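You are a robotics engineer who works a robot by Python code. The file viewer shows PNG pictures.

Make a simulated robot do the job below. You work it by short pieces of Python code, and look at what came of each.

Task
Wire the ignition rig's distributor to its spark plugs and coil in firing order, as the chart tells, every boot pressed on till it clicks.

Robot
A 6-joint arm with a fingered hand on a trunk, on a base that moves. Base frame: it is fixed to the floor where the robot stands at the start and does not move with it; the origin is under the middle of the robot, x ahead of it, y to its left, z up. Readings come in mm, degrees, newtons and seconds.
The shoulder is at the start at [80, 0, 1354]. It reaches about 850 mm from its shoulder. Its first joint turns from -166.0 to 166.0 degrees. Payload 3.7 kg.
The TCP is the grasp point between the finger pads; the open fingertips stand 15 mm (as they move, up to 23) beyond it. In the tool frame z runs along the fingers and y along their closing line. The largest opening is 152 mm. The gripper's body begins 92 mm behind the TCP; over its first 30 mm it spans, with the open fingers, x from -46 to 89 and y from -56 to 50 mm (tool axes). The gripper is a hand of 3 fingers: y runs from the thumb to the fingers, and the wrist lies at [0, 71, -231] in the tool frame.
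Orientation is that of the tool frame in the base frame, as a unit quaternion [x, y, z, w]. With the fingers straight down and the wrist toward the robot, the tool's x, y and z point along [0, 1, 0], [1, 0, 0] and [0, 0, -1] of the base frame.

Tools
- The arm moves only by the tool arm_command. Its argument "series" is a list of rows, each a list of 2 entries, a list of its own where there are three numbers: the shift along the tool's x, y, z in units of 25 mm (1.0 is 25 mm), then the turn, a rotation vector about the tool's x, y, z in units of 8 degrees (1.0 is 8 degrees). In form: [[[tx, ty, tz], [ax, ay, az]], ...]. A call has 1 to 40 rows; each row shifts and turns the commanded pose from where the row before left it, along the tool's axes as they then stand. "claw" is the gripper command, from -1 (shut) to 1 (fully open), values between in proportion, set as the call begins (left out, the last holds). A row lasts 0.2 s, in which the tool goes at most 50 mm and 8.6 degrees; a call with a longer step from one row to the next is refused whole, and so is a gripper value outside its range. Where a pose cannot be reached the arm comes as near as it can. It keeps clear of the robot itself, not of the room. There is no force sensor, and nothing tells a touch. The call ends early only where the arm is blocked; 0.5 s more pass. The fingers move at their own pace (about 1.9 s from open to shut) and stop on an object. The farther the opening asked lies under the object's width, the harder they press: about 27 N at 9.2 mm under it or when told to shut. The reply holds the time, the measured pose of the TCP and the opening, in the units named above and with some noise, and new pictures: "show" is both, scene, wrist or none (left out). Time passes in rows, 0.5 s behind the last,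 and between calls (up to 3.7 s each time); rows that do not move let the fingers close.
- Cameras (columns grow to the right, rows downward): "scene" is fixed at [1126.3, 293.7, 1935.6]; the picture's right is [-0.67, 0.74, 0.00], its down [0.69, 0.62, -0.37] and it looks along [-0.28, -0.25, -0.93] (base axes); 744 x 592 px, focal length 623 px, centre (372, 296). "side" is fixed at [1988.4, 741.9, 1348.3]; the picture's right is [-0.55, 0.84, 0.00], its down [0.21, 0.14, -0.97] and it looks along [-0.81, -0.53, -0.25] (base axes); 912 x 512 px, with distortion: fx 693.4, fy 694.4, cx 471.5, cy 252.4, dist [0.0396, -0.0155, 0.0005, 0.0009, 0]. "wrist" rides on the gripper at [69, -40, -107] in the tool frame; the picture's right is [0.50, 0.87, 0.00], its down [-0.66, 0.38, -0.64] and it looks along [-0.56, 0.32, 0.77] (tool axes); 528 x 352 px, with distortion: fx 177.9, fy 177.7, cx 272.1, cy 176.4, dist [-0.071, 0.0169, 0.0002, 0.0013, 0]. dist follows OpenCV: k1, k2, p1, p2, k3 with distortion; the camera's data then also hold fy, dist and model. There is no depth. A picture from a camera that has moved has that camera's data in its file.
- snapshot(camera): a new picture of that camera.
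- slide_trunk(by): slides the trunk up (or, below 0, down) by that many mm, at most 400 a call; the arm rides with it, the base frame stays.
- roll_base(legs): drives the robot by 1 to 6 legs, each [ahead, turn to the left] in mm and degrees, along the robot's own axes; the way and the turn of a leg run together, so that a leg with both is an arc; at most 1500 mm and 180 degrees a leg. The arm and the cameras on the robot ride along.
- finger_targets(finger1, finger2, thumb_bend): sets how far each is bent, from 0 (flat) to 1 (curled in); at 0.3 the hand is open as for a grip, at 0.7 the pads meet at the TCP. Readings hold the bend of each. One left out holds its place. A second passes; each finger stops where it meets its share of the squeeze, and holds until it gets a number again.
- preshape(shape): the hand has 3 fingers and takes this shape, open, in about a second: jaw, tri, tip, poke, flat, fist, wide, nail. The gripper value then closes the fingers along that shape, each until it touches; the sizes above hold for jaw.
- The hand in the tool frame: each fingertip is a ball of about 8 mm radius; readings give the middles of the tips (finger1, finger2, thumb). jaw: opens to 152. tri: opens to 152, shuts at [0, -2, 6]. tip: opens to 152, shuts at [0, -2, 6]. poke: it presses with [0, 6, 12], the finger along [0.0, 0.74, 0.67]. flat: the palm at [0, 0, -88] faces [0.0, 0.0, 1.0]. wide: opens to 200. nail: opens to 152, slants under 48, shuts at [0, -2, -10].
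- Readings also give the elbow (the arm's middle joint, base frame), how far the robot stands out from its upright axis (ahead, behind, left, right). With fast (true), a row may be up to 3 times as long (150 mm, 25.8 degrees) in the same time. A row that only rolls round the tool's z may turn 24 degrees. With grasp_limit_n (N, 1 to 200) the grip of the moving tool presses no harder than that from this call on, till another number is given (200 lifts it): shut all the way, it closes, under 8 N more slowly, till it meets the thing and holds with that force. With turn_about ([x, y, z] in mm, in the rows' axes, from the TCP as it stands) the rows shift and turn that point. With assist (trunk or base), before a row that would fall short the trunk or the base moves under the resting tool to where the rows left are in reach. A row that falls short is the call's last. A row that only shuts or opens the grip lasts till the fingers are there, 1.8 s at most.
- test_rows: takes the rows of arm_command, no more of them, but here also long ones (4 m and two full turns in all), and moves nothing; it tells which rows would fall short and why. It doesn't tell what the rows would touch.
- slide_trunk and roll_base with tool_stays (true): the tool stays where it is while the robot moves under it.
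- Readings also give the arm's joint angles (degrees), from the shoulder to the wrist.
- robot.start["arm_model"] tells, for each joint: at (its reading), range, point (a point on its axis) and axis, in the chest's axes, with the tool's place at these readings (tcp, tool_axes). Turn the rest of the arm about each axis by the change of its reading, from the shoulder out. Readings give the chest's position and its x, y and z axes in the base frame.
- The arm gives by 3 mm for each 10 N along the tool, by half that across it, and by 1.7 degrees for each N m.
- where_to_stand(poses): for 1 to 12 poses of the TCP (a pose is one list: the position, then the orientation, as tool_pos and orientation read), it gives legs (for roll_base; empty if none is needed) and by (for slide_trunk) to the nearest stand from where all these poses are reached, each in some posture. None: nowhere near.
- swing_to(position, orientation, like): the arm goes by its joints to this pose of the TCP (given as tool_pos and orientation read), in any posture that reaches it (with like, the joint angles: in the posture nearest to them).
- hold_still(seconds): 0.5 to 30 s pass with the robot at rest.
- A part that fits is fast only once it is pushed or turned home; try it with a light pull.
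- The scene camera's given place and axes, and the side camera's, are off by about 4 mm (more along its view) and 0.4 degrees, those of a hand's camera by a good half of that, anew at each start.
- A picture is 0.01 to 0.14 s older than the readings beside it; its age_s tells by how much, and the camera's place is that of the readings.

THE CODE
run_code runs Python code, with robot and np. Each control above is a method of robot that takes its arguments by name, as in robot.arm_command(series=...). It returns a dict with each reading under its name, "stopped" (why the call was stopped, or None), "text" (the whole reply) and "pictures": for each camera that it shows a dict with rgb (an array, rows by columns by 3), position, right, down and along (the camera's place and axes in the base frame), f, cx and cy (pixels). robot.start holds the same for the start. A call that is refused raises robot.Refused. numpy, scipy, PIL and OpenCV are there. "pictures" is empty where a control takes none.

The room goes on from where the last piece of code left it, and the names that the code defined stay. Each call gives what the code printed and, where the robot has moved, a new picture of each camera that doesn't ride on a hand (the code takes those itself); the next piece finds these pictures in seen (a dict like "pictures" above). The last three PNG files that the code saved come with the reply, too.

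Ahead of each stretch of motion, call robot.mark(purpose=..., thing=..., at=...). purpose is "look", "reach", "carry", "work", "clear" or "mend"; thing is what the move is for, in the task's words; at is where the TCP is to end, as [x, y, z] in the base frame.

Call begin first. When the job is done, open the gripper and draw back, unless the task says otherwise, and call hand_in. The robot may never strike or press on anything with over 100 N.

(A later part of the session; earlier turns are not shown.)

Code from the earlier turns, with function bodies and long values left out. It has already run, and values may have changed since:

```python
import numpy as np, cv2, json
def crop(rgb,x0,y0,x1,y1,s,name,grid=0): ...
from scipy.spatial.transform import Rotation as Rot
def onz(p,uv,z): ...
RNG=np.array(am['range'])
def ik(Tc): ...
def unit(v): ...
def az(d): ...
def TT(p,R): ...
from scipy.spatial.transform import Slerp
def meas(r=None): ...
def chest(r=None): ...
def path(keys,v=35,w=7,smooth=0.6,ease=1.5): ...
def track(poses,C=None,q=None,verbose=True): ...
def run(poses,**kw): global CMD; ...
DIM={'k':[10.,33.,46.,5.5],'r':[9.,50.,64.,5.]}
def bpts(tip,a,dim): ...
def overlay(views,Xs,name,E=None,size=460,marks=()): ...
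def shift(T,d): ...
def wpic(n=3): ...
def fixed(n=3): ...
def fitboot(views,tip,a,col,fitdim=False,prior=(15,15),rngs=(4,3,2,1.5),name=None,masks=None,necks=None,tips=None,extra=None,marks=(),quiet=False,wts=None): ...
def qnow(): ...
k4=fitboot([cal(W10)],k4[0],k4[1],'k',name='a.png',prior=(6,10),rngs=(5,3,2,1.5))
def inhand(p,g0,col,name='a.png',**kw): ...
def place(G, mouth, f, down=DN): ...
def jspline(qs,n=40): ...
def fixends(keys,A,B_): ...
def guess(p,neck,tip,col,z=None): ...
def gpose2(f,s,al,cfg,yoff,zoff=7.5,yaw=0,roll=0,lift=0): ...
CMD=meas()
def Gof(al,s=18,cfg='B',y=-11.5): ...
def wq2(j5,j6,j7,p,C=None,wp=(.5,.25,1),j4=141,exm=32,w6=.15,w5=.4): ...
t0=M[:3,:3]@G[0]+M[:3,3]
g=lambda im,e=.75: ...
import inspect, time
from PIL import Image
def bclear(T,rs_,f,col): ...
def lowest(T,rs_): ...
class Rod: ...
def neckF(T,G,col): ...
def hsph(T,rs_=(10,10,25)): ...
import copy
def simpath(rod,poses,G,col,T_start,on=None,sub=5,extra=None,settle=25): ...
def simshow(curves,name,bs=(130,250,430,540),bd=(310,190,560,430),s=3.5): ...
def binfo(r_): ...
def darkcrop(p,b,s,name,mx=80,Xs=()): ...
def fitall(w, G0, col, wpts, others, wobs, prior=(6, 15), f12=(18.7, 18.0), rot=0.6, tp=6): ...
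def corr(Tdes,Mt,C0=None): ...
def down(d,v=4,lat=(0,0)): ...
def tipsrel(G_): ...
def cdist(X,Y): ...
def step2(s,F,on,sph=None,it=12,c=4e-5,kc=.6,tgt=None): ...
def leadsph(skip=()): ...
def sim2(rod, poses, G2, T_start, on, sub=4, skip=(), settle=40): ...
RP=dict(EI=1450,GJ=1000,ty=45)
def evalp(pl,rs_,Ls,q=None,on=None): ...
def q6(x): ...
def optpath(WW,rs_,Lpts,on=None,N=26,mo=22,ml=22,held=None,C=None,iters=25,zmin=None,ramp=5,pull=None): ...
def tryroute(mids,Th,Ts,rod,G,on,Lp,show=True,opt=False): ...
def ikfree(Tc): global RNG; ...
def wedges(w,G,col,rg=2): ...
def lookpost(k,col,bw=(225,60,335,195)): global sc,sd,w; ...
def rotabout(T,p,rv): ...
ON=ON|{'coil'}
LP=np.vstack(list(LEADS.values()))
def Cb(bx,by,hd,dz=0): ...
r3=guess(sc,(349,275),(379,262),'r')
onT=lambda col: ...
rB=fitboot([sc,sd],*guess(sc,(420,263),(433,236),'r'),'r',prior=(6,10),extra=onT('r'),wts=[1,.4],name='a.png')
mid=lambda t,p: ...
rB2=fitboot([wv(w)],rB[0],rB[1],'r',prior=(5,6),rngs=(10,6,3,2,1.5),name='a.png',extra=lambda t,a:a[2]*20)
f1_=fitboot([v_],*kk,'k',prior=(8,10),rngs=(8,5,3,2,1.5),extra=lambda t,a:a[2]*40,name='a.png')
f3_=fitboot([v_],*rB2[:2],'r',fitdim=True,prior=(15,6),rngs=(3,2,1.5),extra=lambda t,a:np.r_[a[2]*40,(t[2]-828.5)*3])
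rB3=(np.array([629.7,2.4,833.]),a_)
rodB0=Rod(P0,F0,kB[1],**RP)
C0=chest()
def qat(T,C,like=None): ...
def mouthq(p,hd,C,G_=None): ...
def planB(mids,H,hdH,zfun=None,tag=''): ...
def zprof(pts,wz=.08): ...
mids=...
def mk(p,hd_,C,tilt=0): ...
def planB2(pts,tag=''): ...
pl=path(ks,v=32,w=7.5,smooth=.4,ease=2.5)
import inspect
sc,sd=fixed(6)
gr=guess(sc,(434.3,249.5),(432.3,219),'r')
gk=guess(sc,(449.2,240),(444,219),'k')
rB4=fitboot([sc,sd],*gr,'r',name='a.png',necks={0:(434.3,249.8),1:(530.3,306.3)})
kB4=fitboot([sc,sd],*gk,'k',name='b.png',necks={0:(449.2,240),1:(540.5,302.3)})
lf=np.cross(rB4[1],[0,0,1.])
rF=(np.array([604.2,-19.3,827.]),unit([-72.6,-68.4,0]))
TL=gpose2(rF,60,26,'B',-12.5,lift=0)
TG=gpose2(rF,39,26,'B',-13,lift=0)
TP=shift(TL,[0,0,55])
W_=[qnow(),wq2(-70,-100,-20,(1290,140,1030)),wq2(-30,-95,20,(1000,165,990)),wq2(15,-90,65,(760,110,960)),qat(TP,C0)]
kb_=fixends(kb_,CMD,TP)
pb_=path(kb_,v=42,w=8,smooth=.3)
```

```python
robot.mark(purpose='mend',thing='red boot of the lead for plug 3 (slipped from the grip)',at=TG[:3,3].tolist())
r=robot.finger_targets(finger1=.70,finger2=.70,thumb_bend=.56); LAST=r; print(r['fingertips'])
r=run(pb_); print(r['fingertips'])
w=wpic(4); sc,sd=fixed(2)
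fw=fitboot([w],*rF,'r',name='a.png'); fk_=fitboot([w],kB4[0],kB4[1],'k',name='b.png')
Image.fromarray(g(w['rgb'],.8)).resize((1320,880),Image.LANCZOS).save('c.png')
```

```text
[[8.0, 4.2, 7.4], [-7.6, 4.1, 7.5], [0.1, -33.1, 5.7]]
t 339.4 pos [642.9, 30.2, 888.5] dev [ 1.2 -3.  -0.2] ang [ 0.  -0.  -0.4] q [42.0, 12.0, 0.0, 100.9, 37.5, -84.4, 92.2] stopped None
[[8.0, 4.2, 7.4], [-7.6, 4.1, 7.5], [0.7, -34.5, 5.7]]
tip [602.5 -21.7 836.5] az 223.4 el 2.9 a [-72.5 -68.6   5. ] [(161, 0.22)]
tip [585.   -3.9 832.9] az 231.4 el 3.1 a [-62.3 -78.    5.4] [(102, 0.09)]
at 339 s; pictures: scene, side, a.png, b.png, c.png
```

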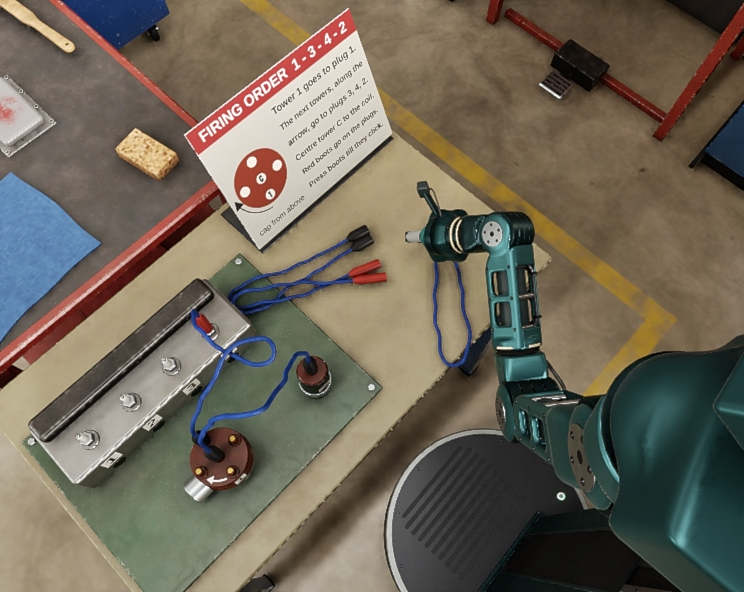

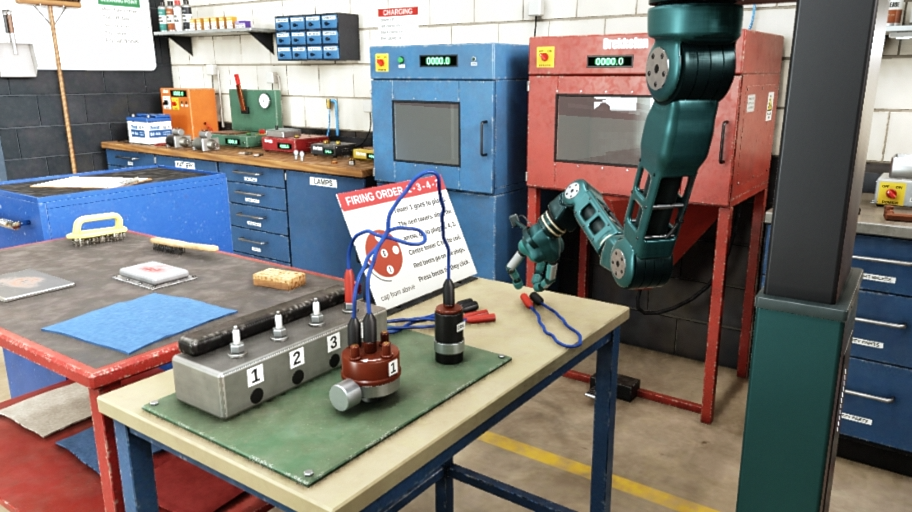

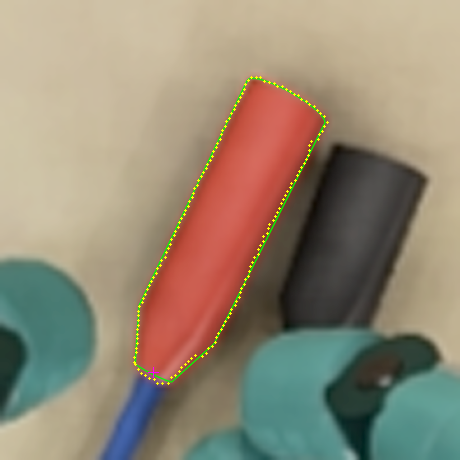

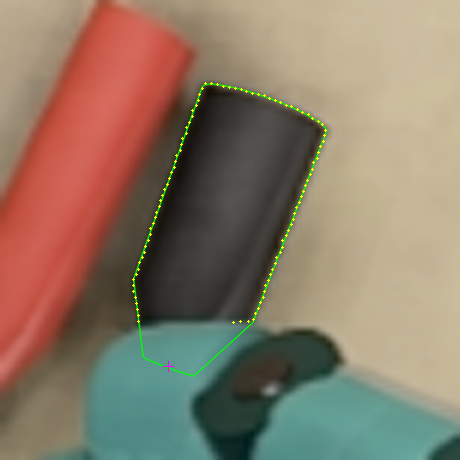

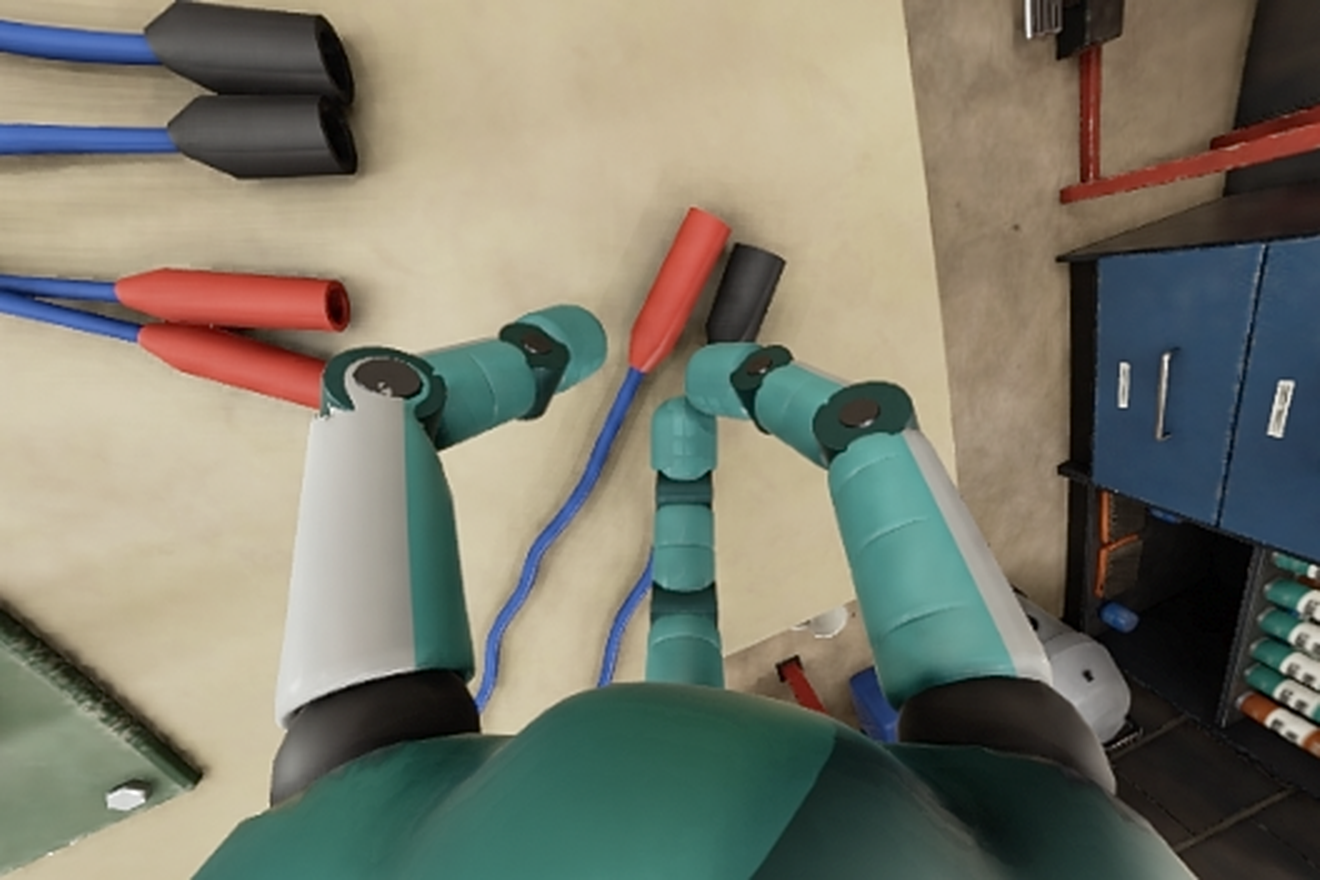

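```python
flat=lambda z:(lambda t,a:np.r_[(t[2]-z)/.1,a[2]*57/.2])
fk0=fitboot([w],kB4[0],kB4[1],'k',extra=lambda t,a:a[2]*57/.2)
for z in (827,828.5,830):
    fr_=fitboot([w],rF[0],rF[1],'r',fitdim=True,extra=flat(z),name='a.png' if z==828.5 else None)
# the other boots in the same picture, for the table's level
for k_,c_ in ((f1_,'k'),(k4,'k'),(r3,'r')):
    fitboot([w],k_[0],k_[1],c_,extra=lambda t,a:a[2]*57/.5)
print(DIM)
```

```text
tip [584.8  -3.5 831.7] az 230.4 el 0.0 a [-63.7 -77.1   0.1] [(101, 0.1)]
tip [599.6 -22.3 827. ] az 223.0 el 0.0 a [-73.2 -68.2   0. ] dim [ 9.2 53.  66.1  3.6] [(162, 0.19)]
tip [600.1 -22.2 828.5] az 223.0 el 0.0 a [-73.2 -68.2   0. ] dim [ 9.2 52.6 65.6  3.6] [(162, 0.19)]
tip [600.6 -22.1 830. ] az 223.0 el 0.0 a [-73.2 -68.2   0. ] dim [ 9.1 52.2 65.1  3.6] [(162, 0.19)]
tip [713.1 -87.4 830.6] az 164.5 el 0.2 a [-96.4  26.7   0.4] [(137, 0.11)]
tip [ 757.5 -145.9  782.4] az 191.6 el -0.1 a [-98.  -20.   -0.1] [(26, 0.51)]
tip [740.4 -39.1 831.2] az 155.6 el -2.3 a [-91.   41.3  -4.1] [(183, 0.17)]
{'k': [11.2, 33.9, 46.1, 4.9], 'r': [9.0, 50.5, 62.0, 4.5]}
at 339 s; pictures: a.png
```

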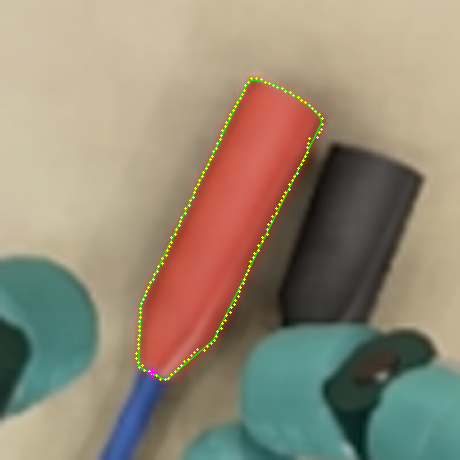

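```python
DIM['r']=[9.15,52.5,65.4,3.8]
rF2=(np.array([600.3,-22.1,829.]),unit([-73.2,-68.2,0])); M=meas()
Ta=gpose2(rF2,63,26,'B',-13.6,zoff=8.3,lift=12); Tb=gpose2(rF2,61,26,'B',-13.8,zoff=8.3,lift=3.2); Tc=gpose2(rF2,43,26,'B',-14,zoff=8.3,lift=3.); TG=gpose2(rF2,41,26,'B',-13,zoff=8.3)
for T in (Ta,Tb,Tc,TG): print(T[:3,3],bclear(T,(8.8,8.8,34.5),fk0,'k'),bclear(T,(8.8,8.8,34.5),rF2,'r'))
ks_=[corr(T,M) for T in (Ta,Tb,Tc,TG)]
p_a=path([CMD]+ks_,v=11,w=5,smooth=.25,ease=1.2); print(len(p_a),[T[:3,3].round().tolist() for T in p_a])
r=run(p_a); print(r['fingertips'])
w=wpic(4); Gq=inhand(w,Gof(meas(),rF2) if False else (np.linalg.inv(meas())[:3]@np.r_[rF2[0],1],meas()[:3,:3].T@rF2[1]),'r',name='a.png'); tipsrel(Gq)
crop(g(w['rgb'],.8),190,60,380,240,6,'b.png',20)
```

```text
[639.8  33.3 848.5] [9.2, 17.2, 42.1] [9.8, 10.0, 12.8]
[638.2  32.1 839.7] [2.9, 14.3, 40.2] [4.1, 6.9, 8.2]
[624.9  19.9 839.5] [-6.9, -0.4, 32.0] [3.1, 1.3, 4.0]
[624.1  17.8 836.5] [-8.2, -0.2, 31.6] [1.1, 0.3, 4.4]
8 [[641.0, 34.0, 884.0], [641.0, 34.0, 875.0], [640.0, 35.0, 864.0], [639.0, 36.0, 854.0], [638.0, 36.0, 844.0], [632.0, 30.0, 840.0], [625.0, 24.0, 839.0], [623.0, 21.0, 837.0]]
t 341.5 pos [624.8, 18.2, 836.7] dev [ 1.9 -2.6 -0. ] ang [ 0.  -0.1 -0.3] q [43.0, 14.2, 0.0, 86.3, 39.4, -75.3, 83.4] stopped None
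[[8.0, 4.2, 7.4], [-7.0, 3.6, 5.9], [0.7, -34.5, 5.7]]
mouth in tool [ 38.1 -16.3  21.8] axis [93.5 -3.5 35.3] tilt 20.7 tips s [33.9 48.5 40. ] dist [19.6 18.3 19.7] h [-2.6  1.3 -2.1]
G [ 38.1 -16.3  21.8] [93.5 -3.5 35.3] s [33.9 48.5 40. ] h [-2.6  1.3 -2.1] lat [ 19.4  18.2 -19.6]
at 342 s; pictures: scene, side, a.png, b.png
```

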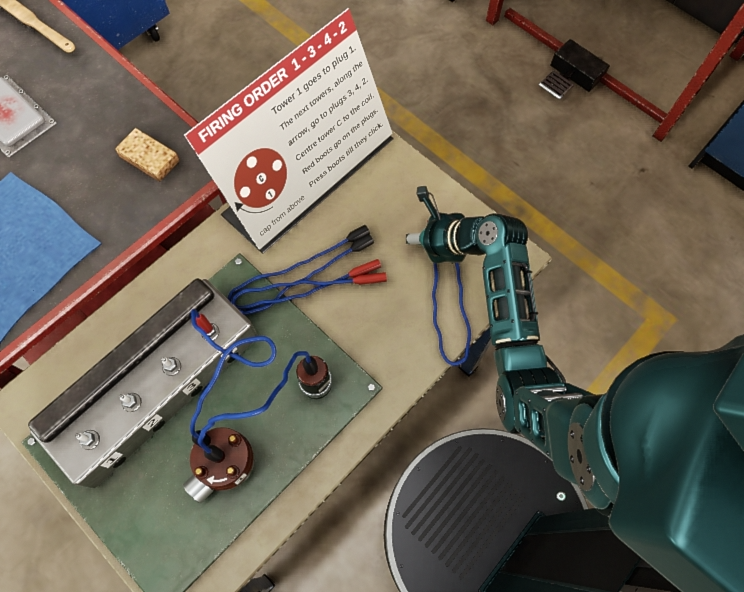

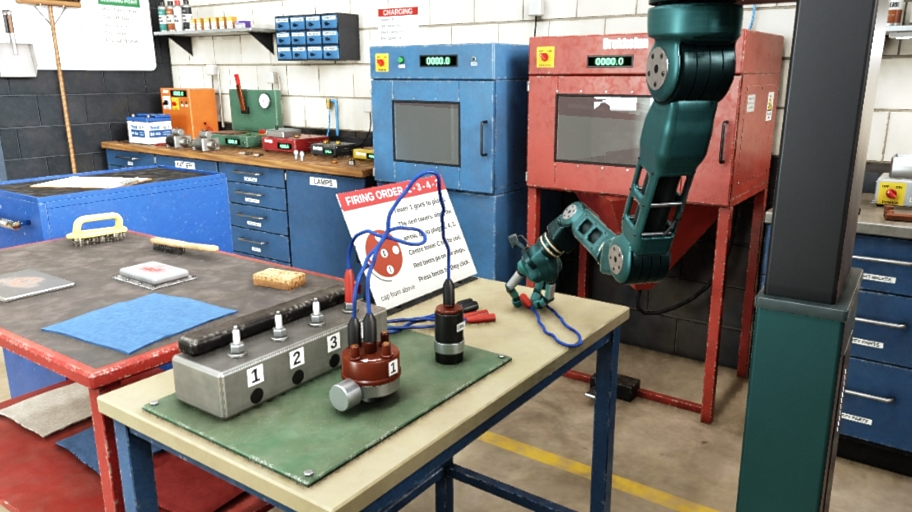

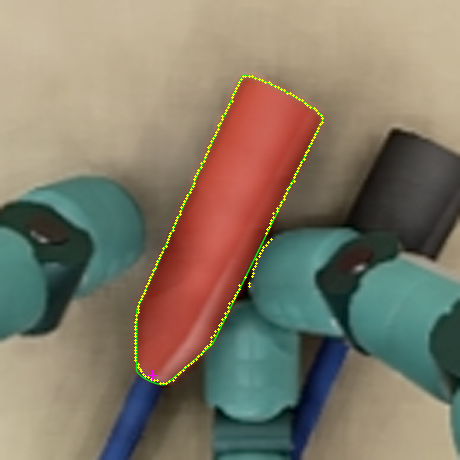

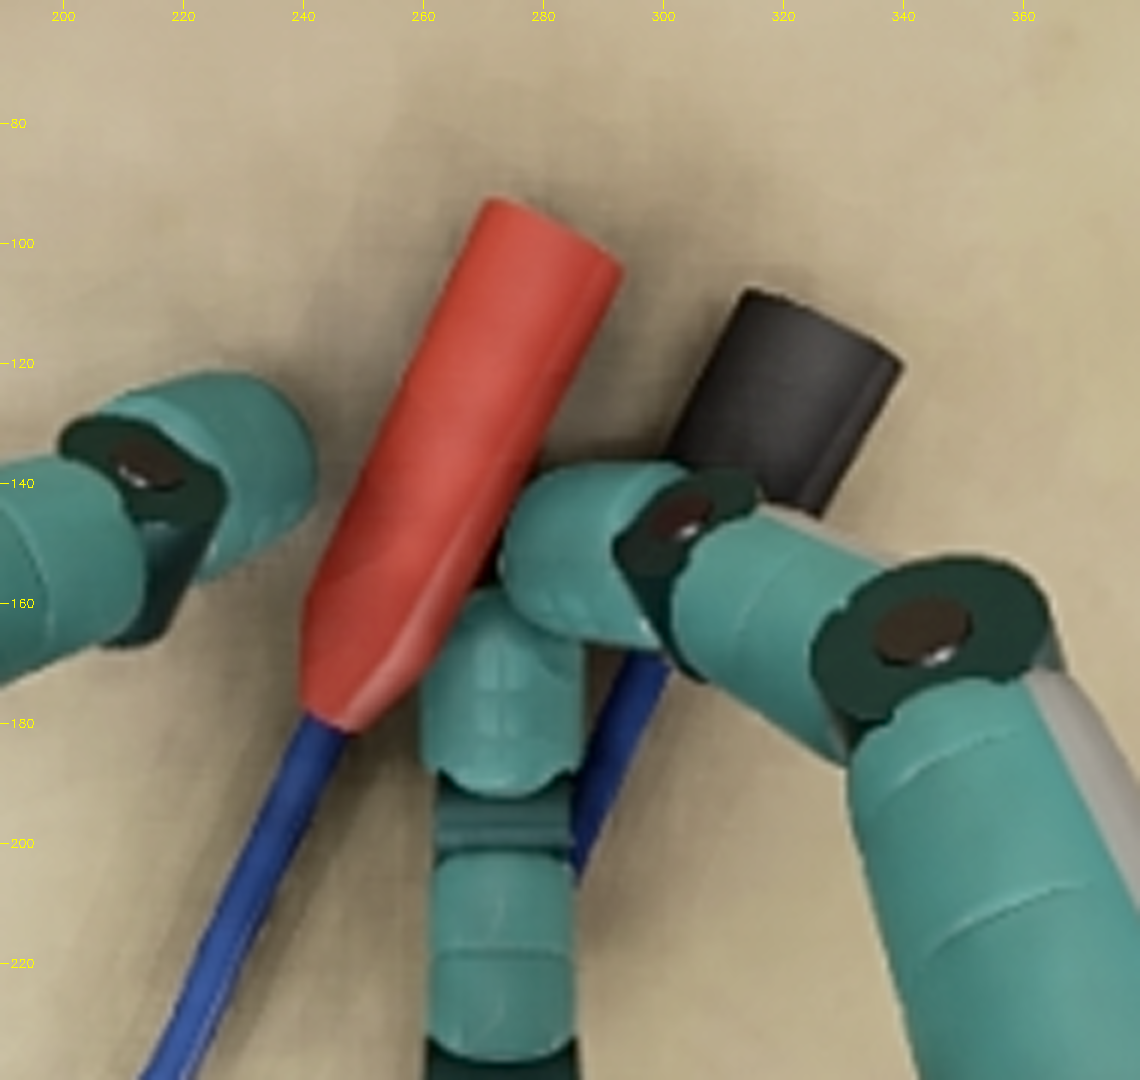

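```python
r=robot.finger_targets(thumb_bend=.75); LAST=r; print(r['fingertips'],r['bend'])
w=wpic(4); Gq2=inhand(w,Gq,'r',name='a.png'); tipsrel(Gq2)
crop(g(w['rgb'],.8),190,60,380,240,6,'b.png',20)
sc,sd=fixed(4); crop(g(sd['rgb'],.8),495,260,595,355,10,'c.png',10)
```

```text
[[10.2, 4.4, 6.8], [-10.6, 6.1, 6.7], [0.1, -21.4, 10.8]] [0.68, 0.68, 0.67]
mouth in tool [37.  -7.2 27.8] axis [91.8  4.7 39.4] tilt 23.2 tips s [32.3 51.4 41.2] dist [15.8 15.7 12.3] h [-9.  -1.  -0.9]
G [37.  -7.2 27.8] [91.8  4.7 39.4] s [32.3 51.4 41.2] h [-9.  -1.  -0.9] lat [ 12.9  15.7 -12.3]
at 343 s; pictures: scene, side, a.png, b.png, c.png
```

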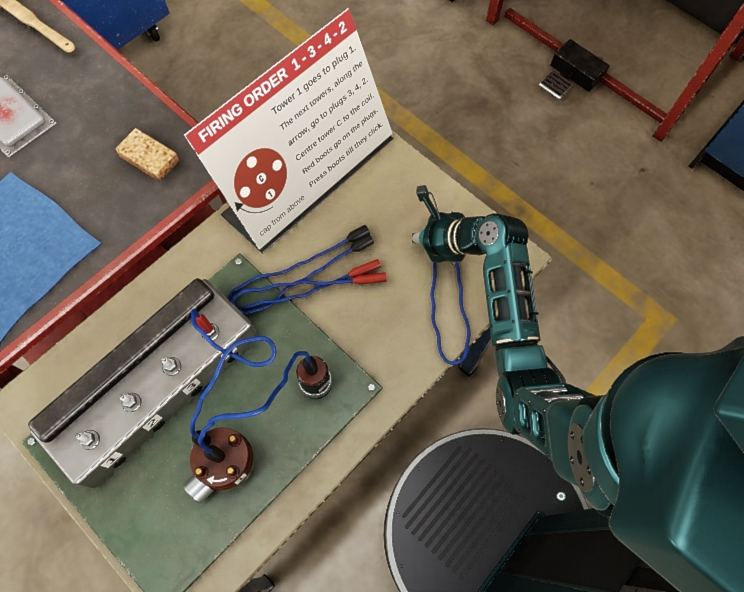

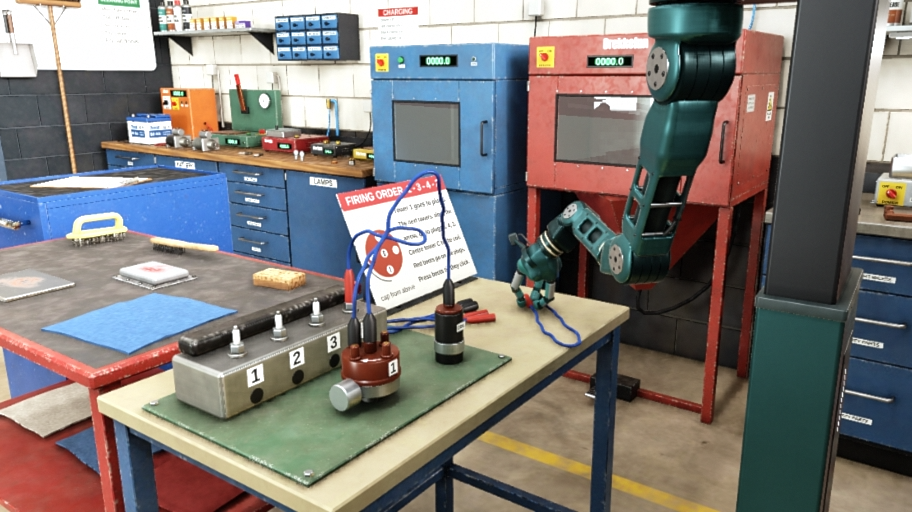

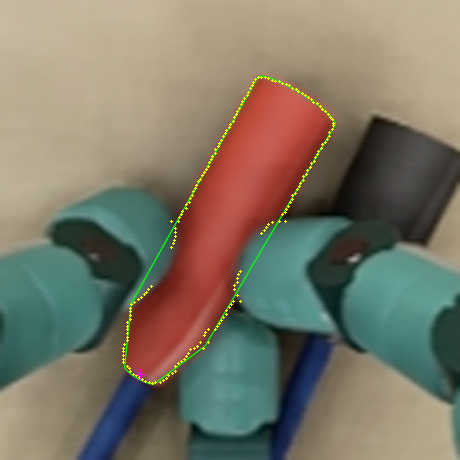

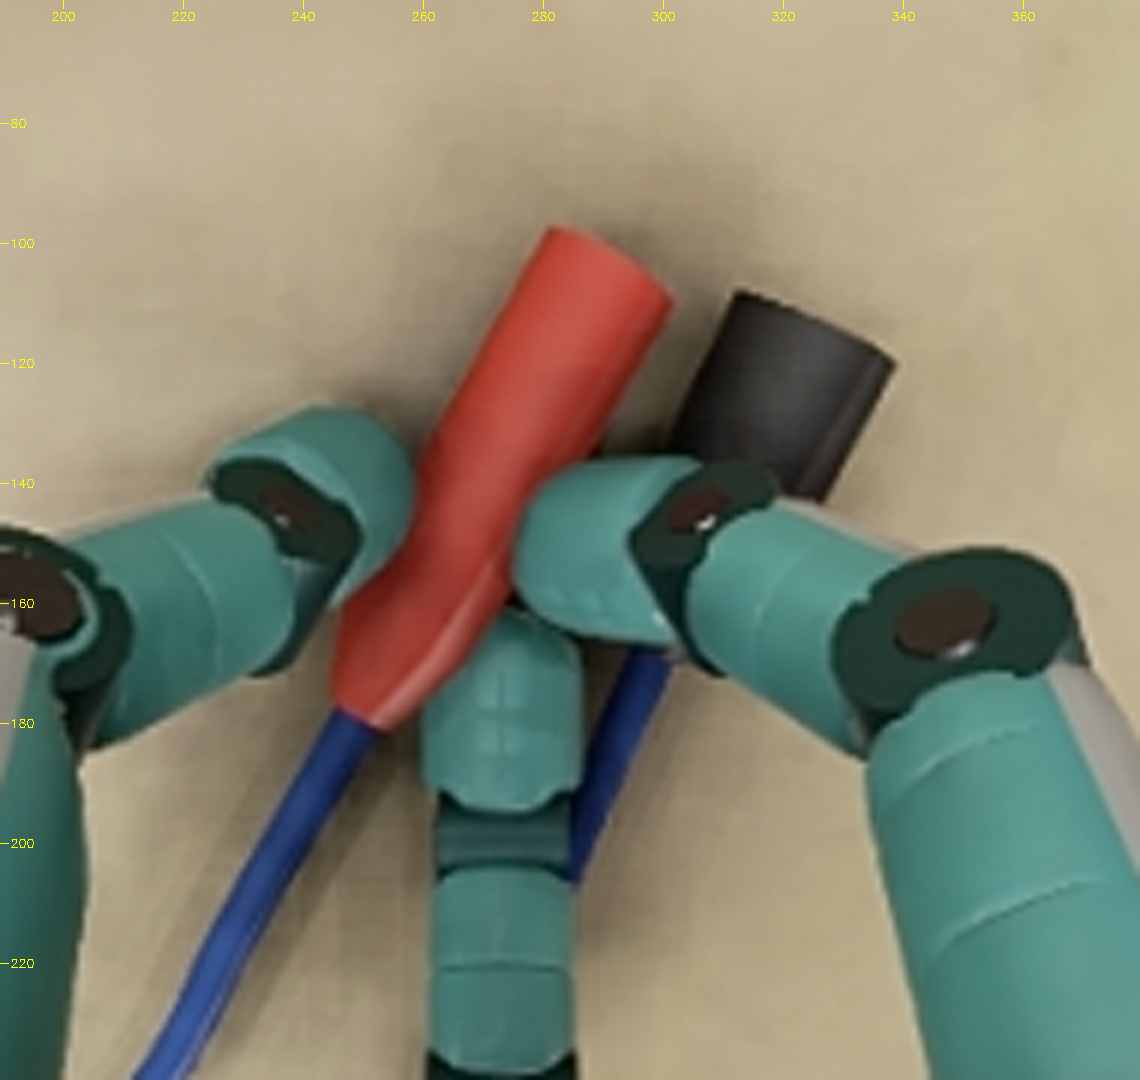

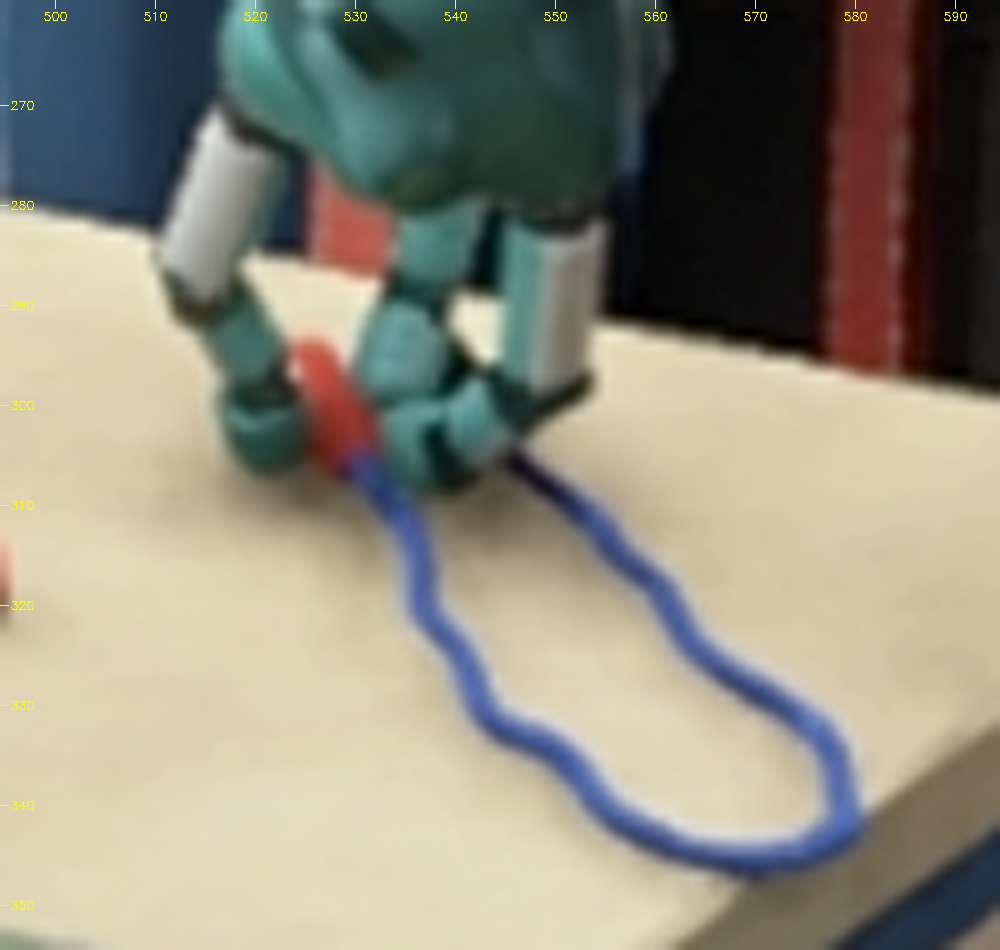

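```python
print(LAST['tool_pos'],meas()[:3,3]-CMD[:3,3])
M=meas()
gw=(M[:3,:3]@Gq2[0]+M[:3,3],M[:3,:3]@Gq2[1]); print(gw[0],gw[1]*100,gw[0]-gw[1]*65)
print('before',M[:3,:3]@Gq[0]+M[:3,3],M[:3,:3]@Gq[1]*100)
msk=lambda e:((e[:,1]<135)|(e[:,1]>163))
fa=fitboot([w],*gw,'r',masks=[msk],rngs=(2,1.5,1.5))
fb=fitboot([w],*gw,'r',masks=[msk],rngs=(2,1.5,1.5),extra=lambda t,a:np.r_[((t-a*45)[2]-829)/.1],name='a.png')
for f_ in (fa,fb):
    Gx=(M[:3,:3].T@(f_[0]-M[:3,3]),M[:3,:3].T@f_[1]); tipsrel(Gx)
overlay([sd],[bpts(*fa),bpts(*fb)],'b.png',None) if False else None
darkcrop(sd,(510,280,550,320),24,'b.png',mx=255,Xs=[bpts(*fa),bpts(*fb)])
```

```text
[625.8, 17.0, 839.2] [ 2.9 -3.8  2.5]
[597.6 -19.4 830.7] [-76.  -64.7   5.4] [647.   22.7 827.2]
before [605.  -24.9 836.7] [-70.2 -70.5   9.8]
tip [597.1 -20.8 830.2] az 220.0 el 2.2 a [-76.6 -64.2   3.9] [(146, 0.2)]
tip [597.1 -20.8 830.2] az 219.8 el 1.6 a [-76.8 -64.    2.9] [(148, 0.21)]
G [37.9 -7.9 28.9] [91.2  5.5 40.7] s [33.6 52.5 42.6] h [-9.2 -0.9 -0.8] lat [ 13.9  16.9 -11.2]
G [37.9 -7.9 28.8] [90.7  5.8 41.6] s [33.6 52.4 42.6] h [-8.8 -0.3 -0.3] lat [ 14.   17.  -11.1]
at 343 s; pictures: a.png, b.png
```

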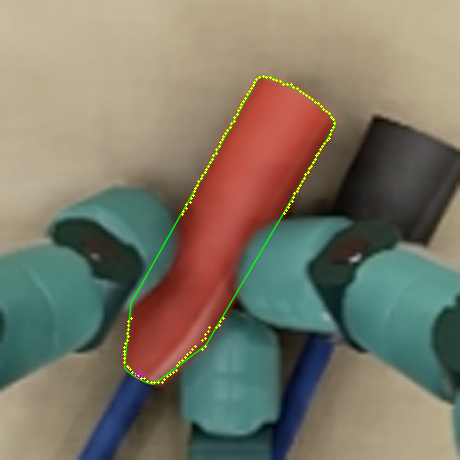

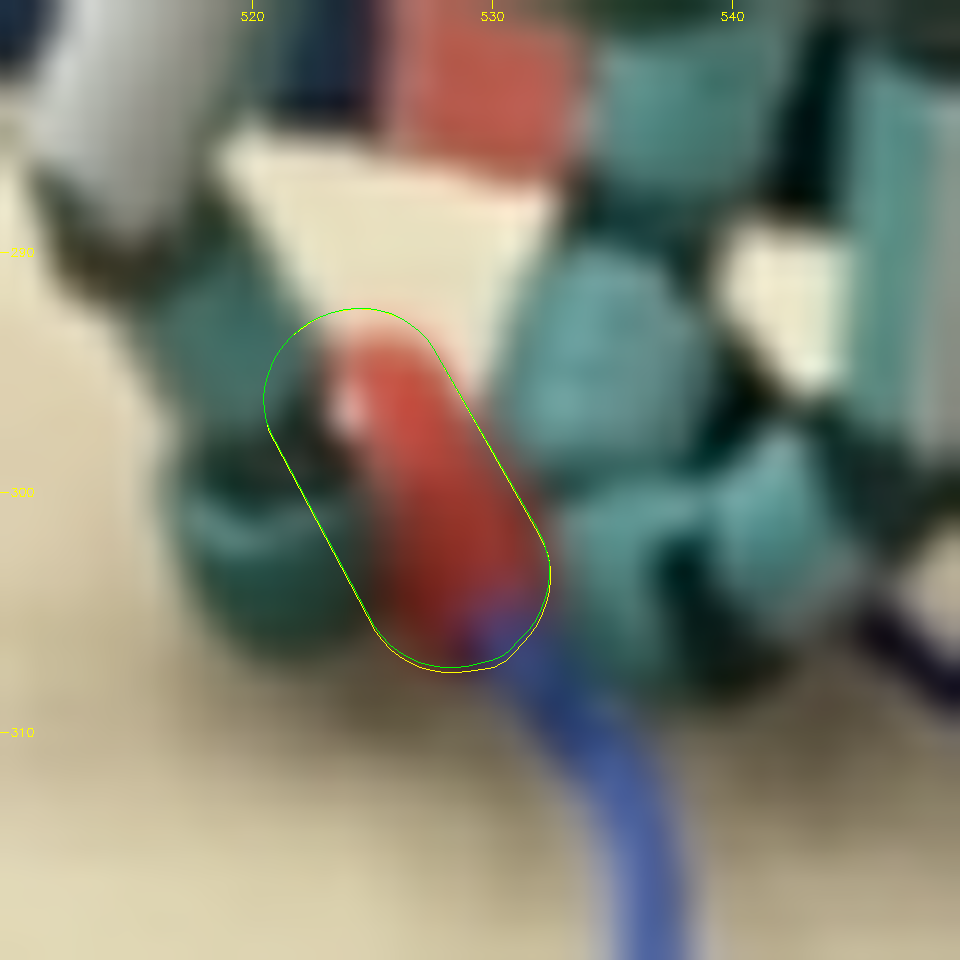

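```python
G=(np.array([37.9,-7.9,28.8]),unit([.907,.058,.416])); G_pick=G
crop(g(sc['rgb'],.8),400,230,490,380,8,'a.png',10)
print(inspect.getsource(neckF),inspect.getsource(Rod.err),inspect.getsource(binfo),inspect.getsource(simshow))
print(rodB0.L,rodB0.geo()[1][::6].round().tolist())
```

```text
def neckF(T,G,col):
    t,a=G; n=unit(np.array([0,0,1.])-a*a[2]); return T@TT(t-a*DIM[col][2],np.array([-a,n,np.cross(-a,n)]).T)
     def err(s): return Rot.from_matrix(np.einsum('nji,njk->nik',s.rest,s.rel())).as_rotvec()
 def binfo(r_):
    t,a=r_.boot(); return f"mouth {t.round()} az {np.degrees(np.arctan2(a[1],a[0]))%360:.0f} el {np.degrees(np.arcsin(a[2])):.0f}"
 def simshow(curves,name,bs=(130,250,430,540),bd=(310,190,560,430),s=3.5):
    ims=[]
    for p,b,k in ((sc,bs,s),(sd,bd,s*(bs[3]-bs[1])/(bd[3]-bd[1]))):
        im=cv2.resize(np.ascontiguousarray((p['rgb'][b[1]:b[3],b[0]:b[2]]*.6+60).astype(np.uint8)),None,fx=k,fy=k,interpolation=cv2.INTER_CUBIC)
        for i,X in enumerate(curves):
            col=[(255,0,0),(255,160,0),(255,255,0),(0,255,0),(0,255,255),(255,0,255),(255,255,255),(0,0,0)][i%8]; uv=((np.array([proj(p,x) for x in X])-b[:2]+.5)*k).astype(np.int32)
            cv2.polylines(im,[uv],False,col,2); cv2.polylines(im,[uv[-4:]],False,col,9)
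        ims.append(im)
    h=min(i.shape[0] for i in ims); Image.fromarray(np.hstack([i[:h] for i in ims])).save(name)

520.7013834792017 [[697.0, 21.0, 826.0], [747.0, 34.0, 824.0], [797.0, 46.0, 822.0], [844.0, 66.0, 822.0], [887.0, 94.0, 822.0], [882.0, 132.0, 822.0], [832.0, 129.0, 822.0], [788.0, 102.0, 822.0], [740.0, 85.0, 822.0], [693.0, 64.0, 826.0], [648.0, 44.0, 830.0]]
at 343 s; pictures: a.png
```

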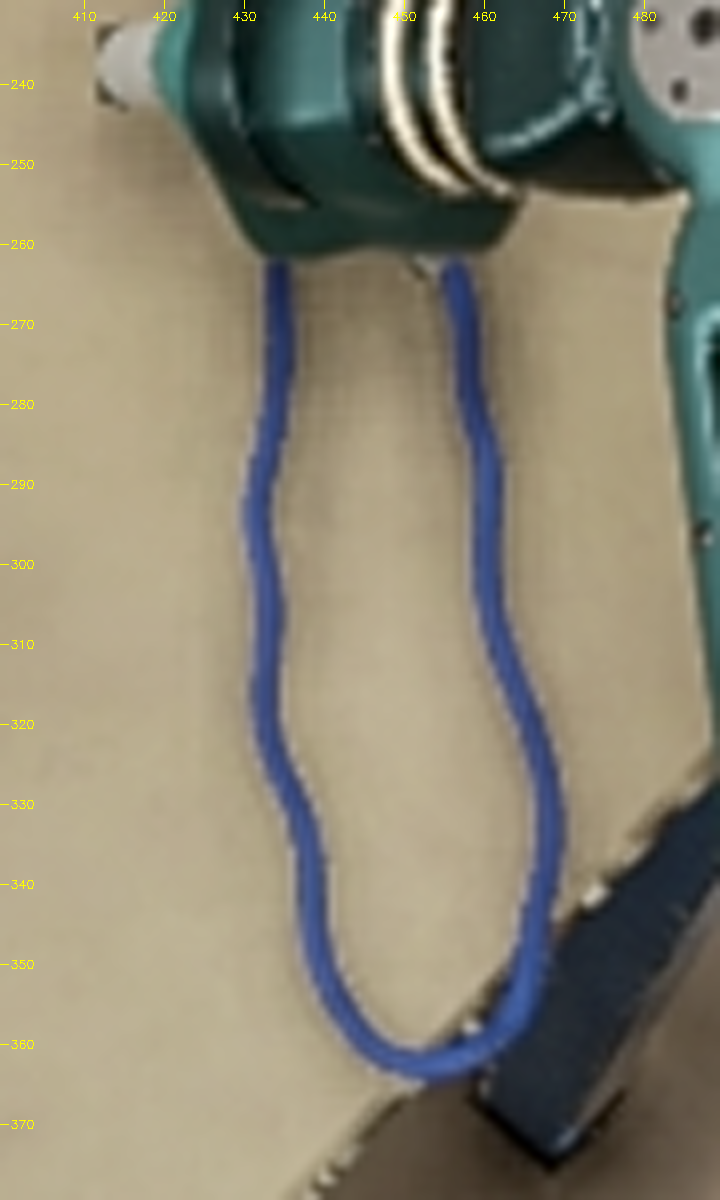

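```python
M=meas(); Mz=M.copy()
la=[(434,262),(434.5,275),(431.5,293),(433,305),(432.5,319),(438,335),(439,349),(444,359),(452,362.5),(461,359),(466,350),(468.5,333),(466,320),(460.5,303),(460.5,288),(458,276),(456,262)]
kw_=fitboot([w],fk0[0],fk0[1],'k',extra=lambda t,a:np.r_[a[2]*57/.3,(t[2]-831.5)/.3])
F0=neckF(M,G,'r'); zs=np.r_[826,824,[822]*6,824,828,828,826,824,823,823,825,827]
pts=[F0[:3,3]]+[onz(sc,u,z) for u,z in zip(la,zs)]+[kw_[0]-kw_[1]*46+[1,1,-2]]
rodB0=Rod(pts,F0,kw_[1],col='k',**RP); print(rodB0.L,np.round(pts).tolist())
def sweep(mids_,hold,tag='',zp=[(640,950),(760,1040),(1100,1040)],C=C0,N=22):
    TH_=place(G,*hold[-1]); W1=[qnow()]+[wq2(*j,p) for j,p in mids_]+[mk(*hold[0],C)]
    k1,Z=optpath(W1,(10,10,22),LP,held=(*G,'r'),N=N,ml=25,mo=25,ramp=12,pull=zprof(zp),iters=12)
    ks=jspline([q6(z) for z in Z[::3]]+[q6(Z[-1])]+[mk(*p,C) for p in hold[1:]],150); return fixends(ks,M,TH_)
def simm(rod,poses,G,col,T0_,sub=5):
    out=[];mom=[]
    for T in poses:
        rod,o=simpath(rod,[T],G,col,T0_,sub=sub,settle=0) if False else simone(rod,T,T0_,G,col,sub); T0_=T; out.append(o); mom.append(rod.err()[0]*rod.K)
    return rod,out,np.array(mom)
def simone(rod,T,Tp_,G,col,sub):
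    rod=copy.deepcopy(rod); ex_=leadsph(()); sl=Slerp([0,1],Rot.from_matrix([Tp_[:3,:3],T[:3,:3]]))
    for t in np.arange(1,sub+1)/sub:
        Ti=TT(Tp_[:3,3]*(1-t)+T[:3,3]*t,sl(t).as_matrix()); rod.step(neckF(Ti,G,col),ON,np.vstack([hsph(Ti),ex_]),it=6)
    return rod,rod.geo()[1]
# the end part of the earlier sweep, as boot poses, is kept
Gold=(np.array([34.5,-7.4,27.3]),unit([.899,.078,.43]))
for T in pl[30::2]+[pl[-1]]:
    a_=T[:3,:3]@Gold[1]; n_=T[:3,:3]@unit(np.array([0,0,1.])-Gold[1]*Gold[1][2]); print((T[:3,:3]@Gold[0]+T[:3,3]).round(),round(np.degrees(np.arcsin(a_[2]))),round(np.degrees(np.arctan2(n_[1],n_[0]))))
ok,ms,qs=track(pl,q=np.array([29,7,0,97,14,-60,124.])); print(qs[::4].round())
```

```text
tip [579.5   2.  831.8] az 213.2 el -0.0 a [-83.7 -54.8  -0. ] [(58, 1.02)]
517.5263162191274 [[647.0, 21.0, 828.0], [669.0, 41.0, 826.0], [689.0, 59.0, 824.0], [721.0, 79.0, 822.0], [738.0, 97.0, 822.0], [760.0, 115.0, 822.0], [777.0, 143.0, 822.0], [797.0, 162.0, 822.0], [805.0, 181.0, 822.0], [801.0, 196.0, 824.0], [786.0, 205.0, 828.0], [767.0, 201.0, 828.0], [737.0, 183.0, 826.0], [720.0, 163.0, 824.0], [700.0, 133.0, 823.0], [676.0, 114.0, 823.0], [660.0, 94.0, 825.0], [641.0, 73.0, 827.0], [619.0, 28.0, 830.0]]
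[1025.   84.  998.] -74 -92
[1070.   96. 1001.] -86 -83
[1126.  101. 1022.] -87 -77
[1179.  105. 1057.] -87 -75
[1228.  107. 1100.] -89 -73
[1275.   99. 1144.] -88 -72
[1323.   91. 1188.] -87 -70
[1373.   77. 1194.] -88 -65
[1384.   26. 1160.] -90 -68
[1379.  -12. 1109.] -90 -71
[1361.  -37. 1056.] -90 -75
[1352.  -45. 1035.] -90 -76
[1352.  -45. 1035.] -90 -76
rows 53 maxstep 7.4 minmarg 5.0 end [-63.1  44.3   0.   61.6 -74.7 -95.8 -35.4]
[[  29.    7.    0.   98.   14.  -60.  122.]
 [  23.    3.    0.  110.    3.  -67.  106.]
 [  14.   -1.    0.  120.   -9.  -75.   86.]
 [   5.   -5.    0.  127.  -22.  -83.   66.]
 [  -6.   -9.    0.  132.  -34.  -91.   44.]
 [ -18.  -13.    0.  136.  -46.  -98.   22.]
 [ -33.  -16.    0.  139.  -57. -104.   -0.]
 [ -49.  -14.    0.  138.  -68. -107.  -24.]
 [ -65.   -7.    0.  133.  -80. -107.  -51.]
 [ -74.   12.    0.  125.  -88. -109.  -68.]
 [ -76.   32.    0.  115.  -89. -110.  -73.]
 [ -76.   47.    0.   94.  -83. -105.  -72.]
 [ -67.   47.    0.   73.  -76.  -99.  -49.]
 [ -63.   44.    0.   62.  -75.  -96.  -35.]]
at 343 s; pictures: none, as the robot has not moved
```

```python
kd=az(222); pts[-1]=np.array([616.,33.,830.]); rodB0=Rod(pts,F0,kd,col='k',**RP)
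hold=[((1130,98,1030),-77),((1228,102,1100),-73),((1323,88,1188),-70),((1373,75,1194),-65),((1384,26,1160),-68),((1376,-16,1100),-72),((1352,-45,1035),-76)]
ksB=sweep([((35,-85,75),(640,20,930)),((0,-95,45),(760,45,1030)),((-40,-105,0),(900,70,1040))],hold)
pB=path(ksB,v=36,w=8.2,smooth=.3); evalp(pB,(10,10,22),{'LP':LP})
t0=time.time(); rdB,oB,mom=simm(rodB0,pB,G,'r',Mz); print(time.time()-t0,binfo(rdB))
print([x[-1].round().astype(int).tolist() for x in oB[::2]]); print(np.linalg.norm(mom,axis=1).round().astype(int).tolist())
print([T[:3,3].round().astype(int).tolist() for T in pB[::3]])
simshow(oB[3::6],'a.png',bs=(60,190,520,590),bd=(200,130,640,480),s=2.1)
```

```text
Traceback (most recent call last):
  File "code255", line 3, in <module>
    ksB=sweep([((35,-85,75),(640,20,930)),((0,-95,45),(760,45,1030)),((-40,-105,0),(900,70,1040))],hold)
  File "code254", line 10, in sweep
    ks=jspline([q6(z) for z in Z[::3]]+[q6(Z[-1])]+[mk(*p,C) for p in hold[1:]],150); return fixends(ks,M,TH_)
  File "code44", line 10, in jspline
    qs=np.array(qs); d=np.r_[0,np.cumsum(np.linalg.norm(np.diff(qs,axis=0),axis=1)**.7)]; cs=PchipInterpolator(d,qs); C=chest()
                                                                                             ~~~~~~~~~~~~~~~~~^^^^^^
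ValueError: `x` must be strictly increasing sequence.
at 343 s; pictures: none, as the robot has not moved
```

```python
def sweep(mids_,hold,tag='',zp=[(640,950),(760,1040),(1100,1040)],C=C0,N=22,rs_=(10,10,22),col='r'):
    TH_=place(G,*hold[-1]); W1=[qnow()]+[wq2(*j,p) for j,p in mids_]+[mk(*hold[0],C)]
    k1,Z=optpath(W1,rs_,LP,held=(*G,col),N=N,ml=25,mo=25,ramp=12,pull=zprof(zp),iters=12)
    ks=jspline([q6(z) for z in Z[:-2:3]]+[q6(Z[-1])]+[mk(*p,C) for p in hold[1:]],150); return fixends(ks,meas(),TH_)
ksB=sweep([((35,-85,75),(640,20,930)),((0,-95,45),(760,45,1030)),((-40,-105,0),(900,70,1040))],hold)
pB=path(ksB,v=36,w=8.2,smooth=.3); evalp(pB,(10,10,22),{'LP':LP})
t0=time.time(); rdB,oB,mom=simm(rodB0,pB,G,'r',Mz); print(time.time()-t0,binfo(rdB))
print([x[-1].round().astype(int).tolist() for x in oB[::2]]); print(np.linalg.norm(mom,axis=1).round().astype(int).tolist())
print([T[:3,3].round().astype(int).tolist() for T in pB[::3]])
simshow(oB[3::6],'a.png',bs=(60,190,520,590),bd=(200,130,640,480),s=2.1)
```

```text
rows 45 maxstep 7.4 minmarg 5.5 end [-63.2  44.2   0.   62.3 -74.7 -96.2 -34.3]
clear [11, 29, 50, 68, 84, 99, 113, 123, 129, 135, 131, 116, 103, 94, 89, 89, 93, 98, 95, 82, 73, 64, 53, 44, 40, 44, 56, 83, 113, 110, 117, 134, 155, 178, 205, 235, 263, 269, 250, 223, 194, 164, 135, 109, 100] (11.2, 'table', 'f2')
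LP [99, 99, 99, 99, 99, 99, 99, 99, 99, 99, 99, 99, 99, 97, 93, 94, 99, 99, 89, 77, 68, 60, 49, 37, 27, 32, 41, 52, 57, 57, 52, 54, 58, 68, 88, 99, 99, 99, 99, 99, 99, 99, 99, 95, 88]
ex 35
23.124557733535767 mouth [1337.   73.  834.] az 4 el -80
[[582, 6, 829], [582, 6, 829], [582, 6, 829], [581, 5, 829], [580, 4, 829], [578, 3, 829], [577, 2, 829], [576, 0, 829], [576, -1, 829], [575, -2, 829], [575, -2, 829], [574, -1, 829], [577, 4, 829], [638, 20, 829], [726, 39, 829], [798, 64, 829], [897, 98, 829], [1025, 127, 837], [1225, 152, 885], [1324, 140, 922], [1339, 96, 878], [1336, 74, 837], [1336, 73, 837]]
[1, 2, 4, 6, 8, 10, 12, 14, 16, 16, 17, 19, 20, 21, 23, 24, 26, 27, 28, 29, 30, 32, 33, 34, 36, 37, 39, 40, 40, 41, 44, 44, 44, 44, 44, 42, 41, 38, 34, 33, 33, 33, 32, 28, 26]
[[625, 16, 846], [630, 15, 905], [655, 21, 955], [694, 28, 993], [740, 39, 1024], [793, 51, 1038], [851, 62, 1041], [913, 76, 1038], [989, 89, 1040], [1082, 103, 1055], [1177, 113, 1100], [1259, 112, 1167], [1337, 100, 1236], [1390, 39, 1205], [1374, -17, 1118]]
at 343 s; pictures: none, as the robot has not moved
```

```python
s1=path([CMD]+pB[:7],v=30,w=8,smooth=0,ease=1.2); s2=path(pB[6:],v=36,w=8.2,smooth=0,ease=1.3); print(len(s1),len(s2))
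robot.mark(purpose='carry',thing='red boot of the lead for plug 3',at=pB[-1][:3,3].tolist())
r=run(s1); print(r['fingertips'],r['bend'])
w=wpic(3); Gn=inhand(w,G,'r',name='a.png',masks=[msk]); tipsrel(Gn)
crop(g(w['rgb'],.8),190,60,380,240,6,'b.png',20)
```

```text
8 38
t 345.4 pos [656.0, 18.2, 955.2] dev [ 1.3 -2.4 -0.3] ang [ 0.1 -0.2 -0.2] q [27.8, 3.9, 0.0, 117.1, 11.4, -85.2, 62.0] stopped None
[[9.8, 4.9, 5.7], [-10.6, 6.1, 6.7], [0.1, -21.4, 10.8]] [0.69, 0.69, 0.67]
mouth in tool [36.9 -7.4 27.1] axis [90.8  4.7 41.6] tilt 24.6 tips s [33.  51.  40.9] dist [16.1 16.  12.1] h [-8.4  1.   0.8]
G [36.9 -7.4 27.1] [90.8  4.7 41.6] s [33.  51.  40.9] h [-8.4  1.   0.8] lat [ 13.7  15.9 -12.1]
at 345 s; pictures: scene, side, a.png, b.png
```

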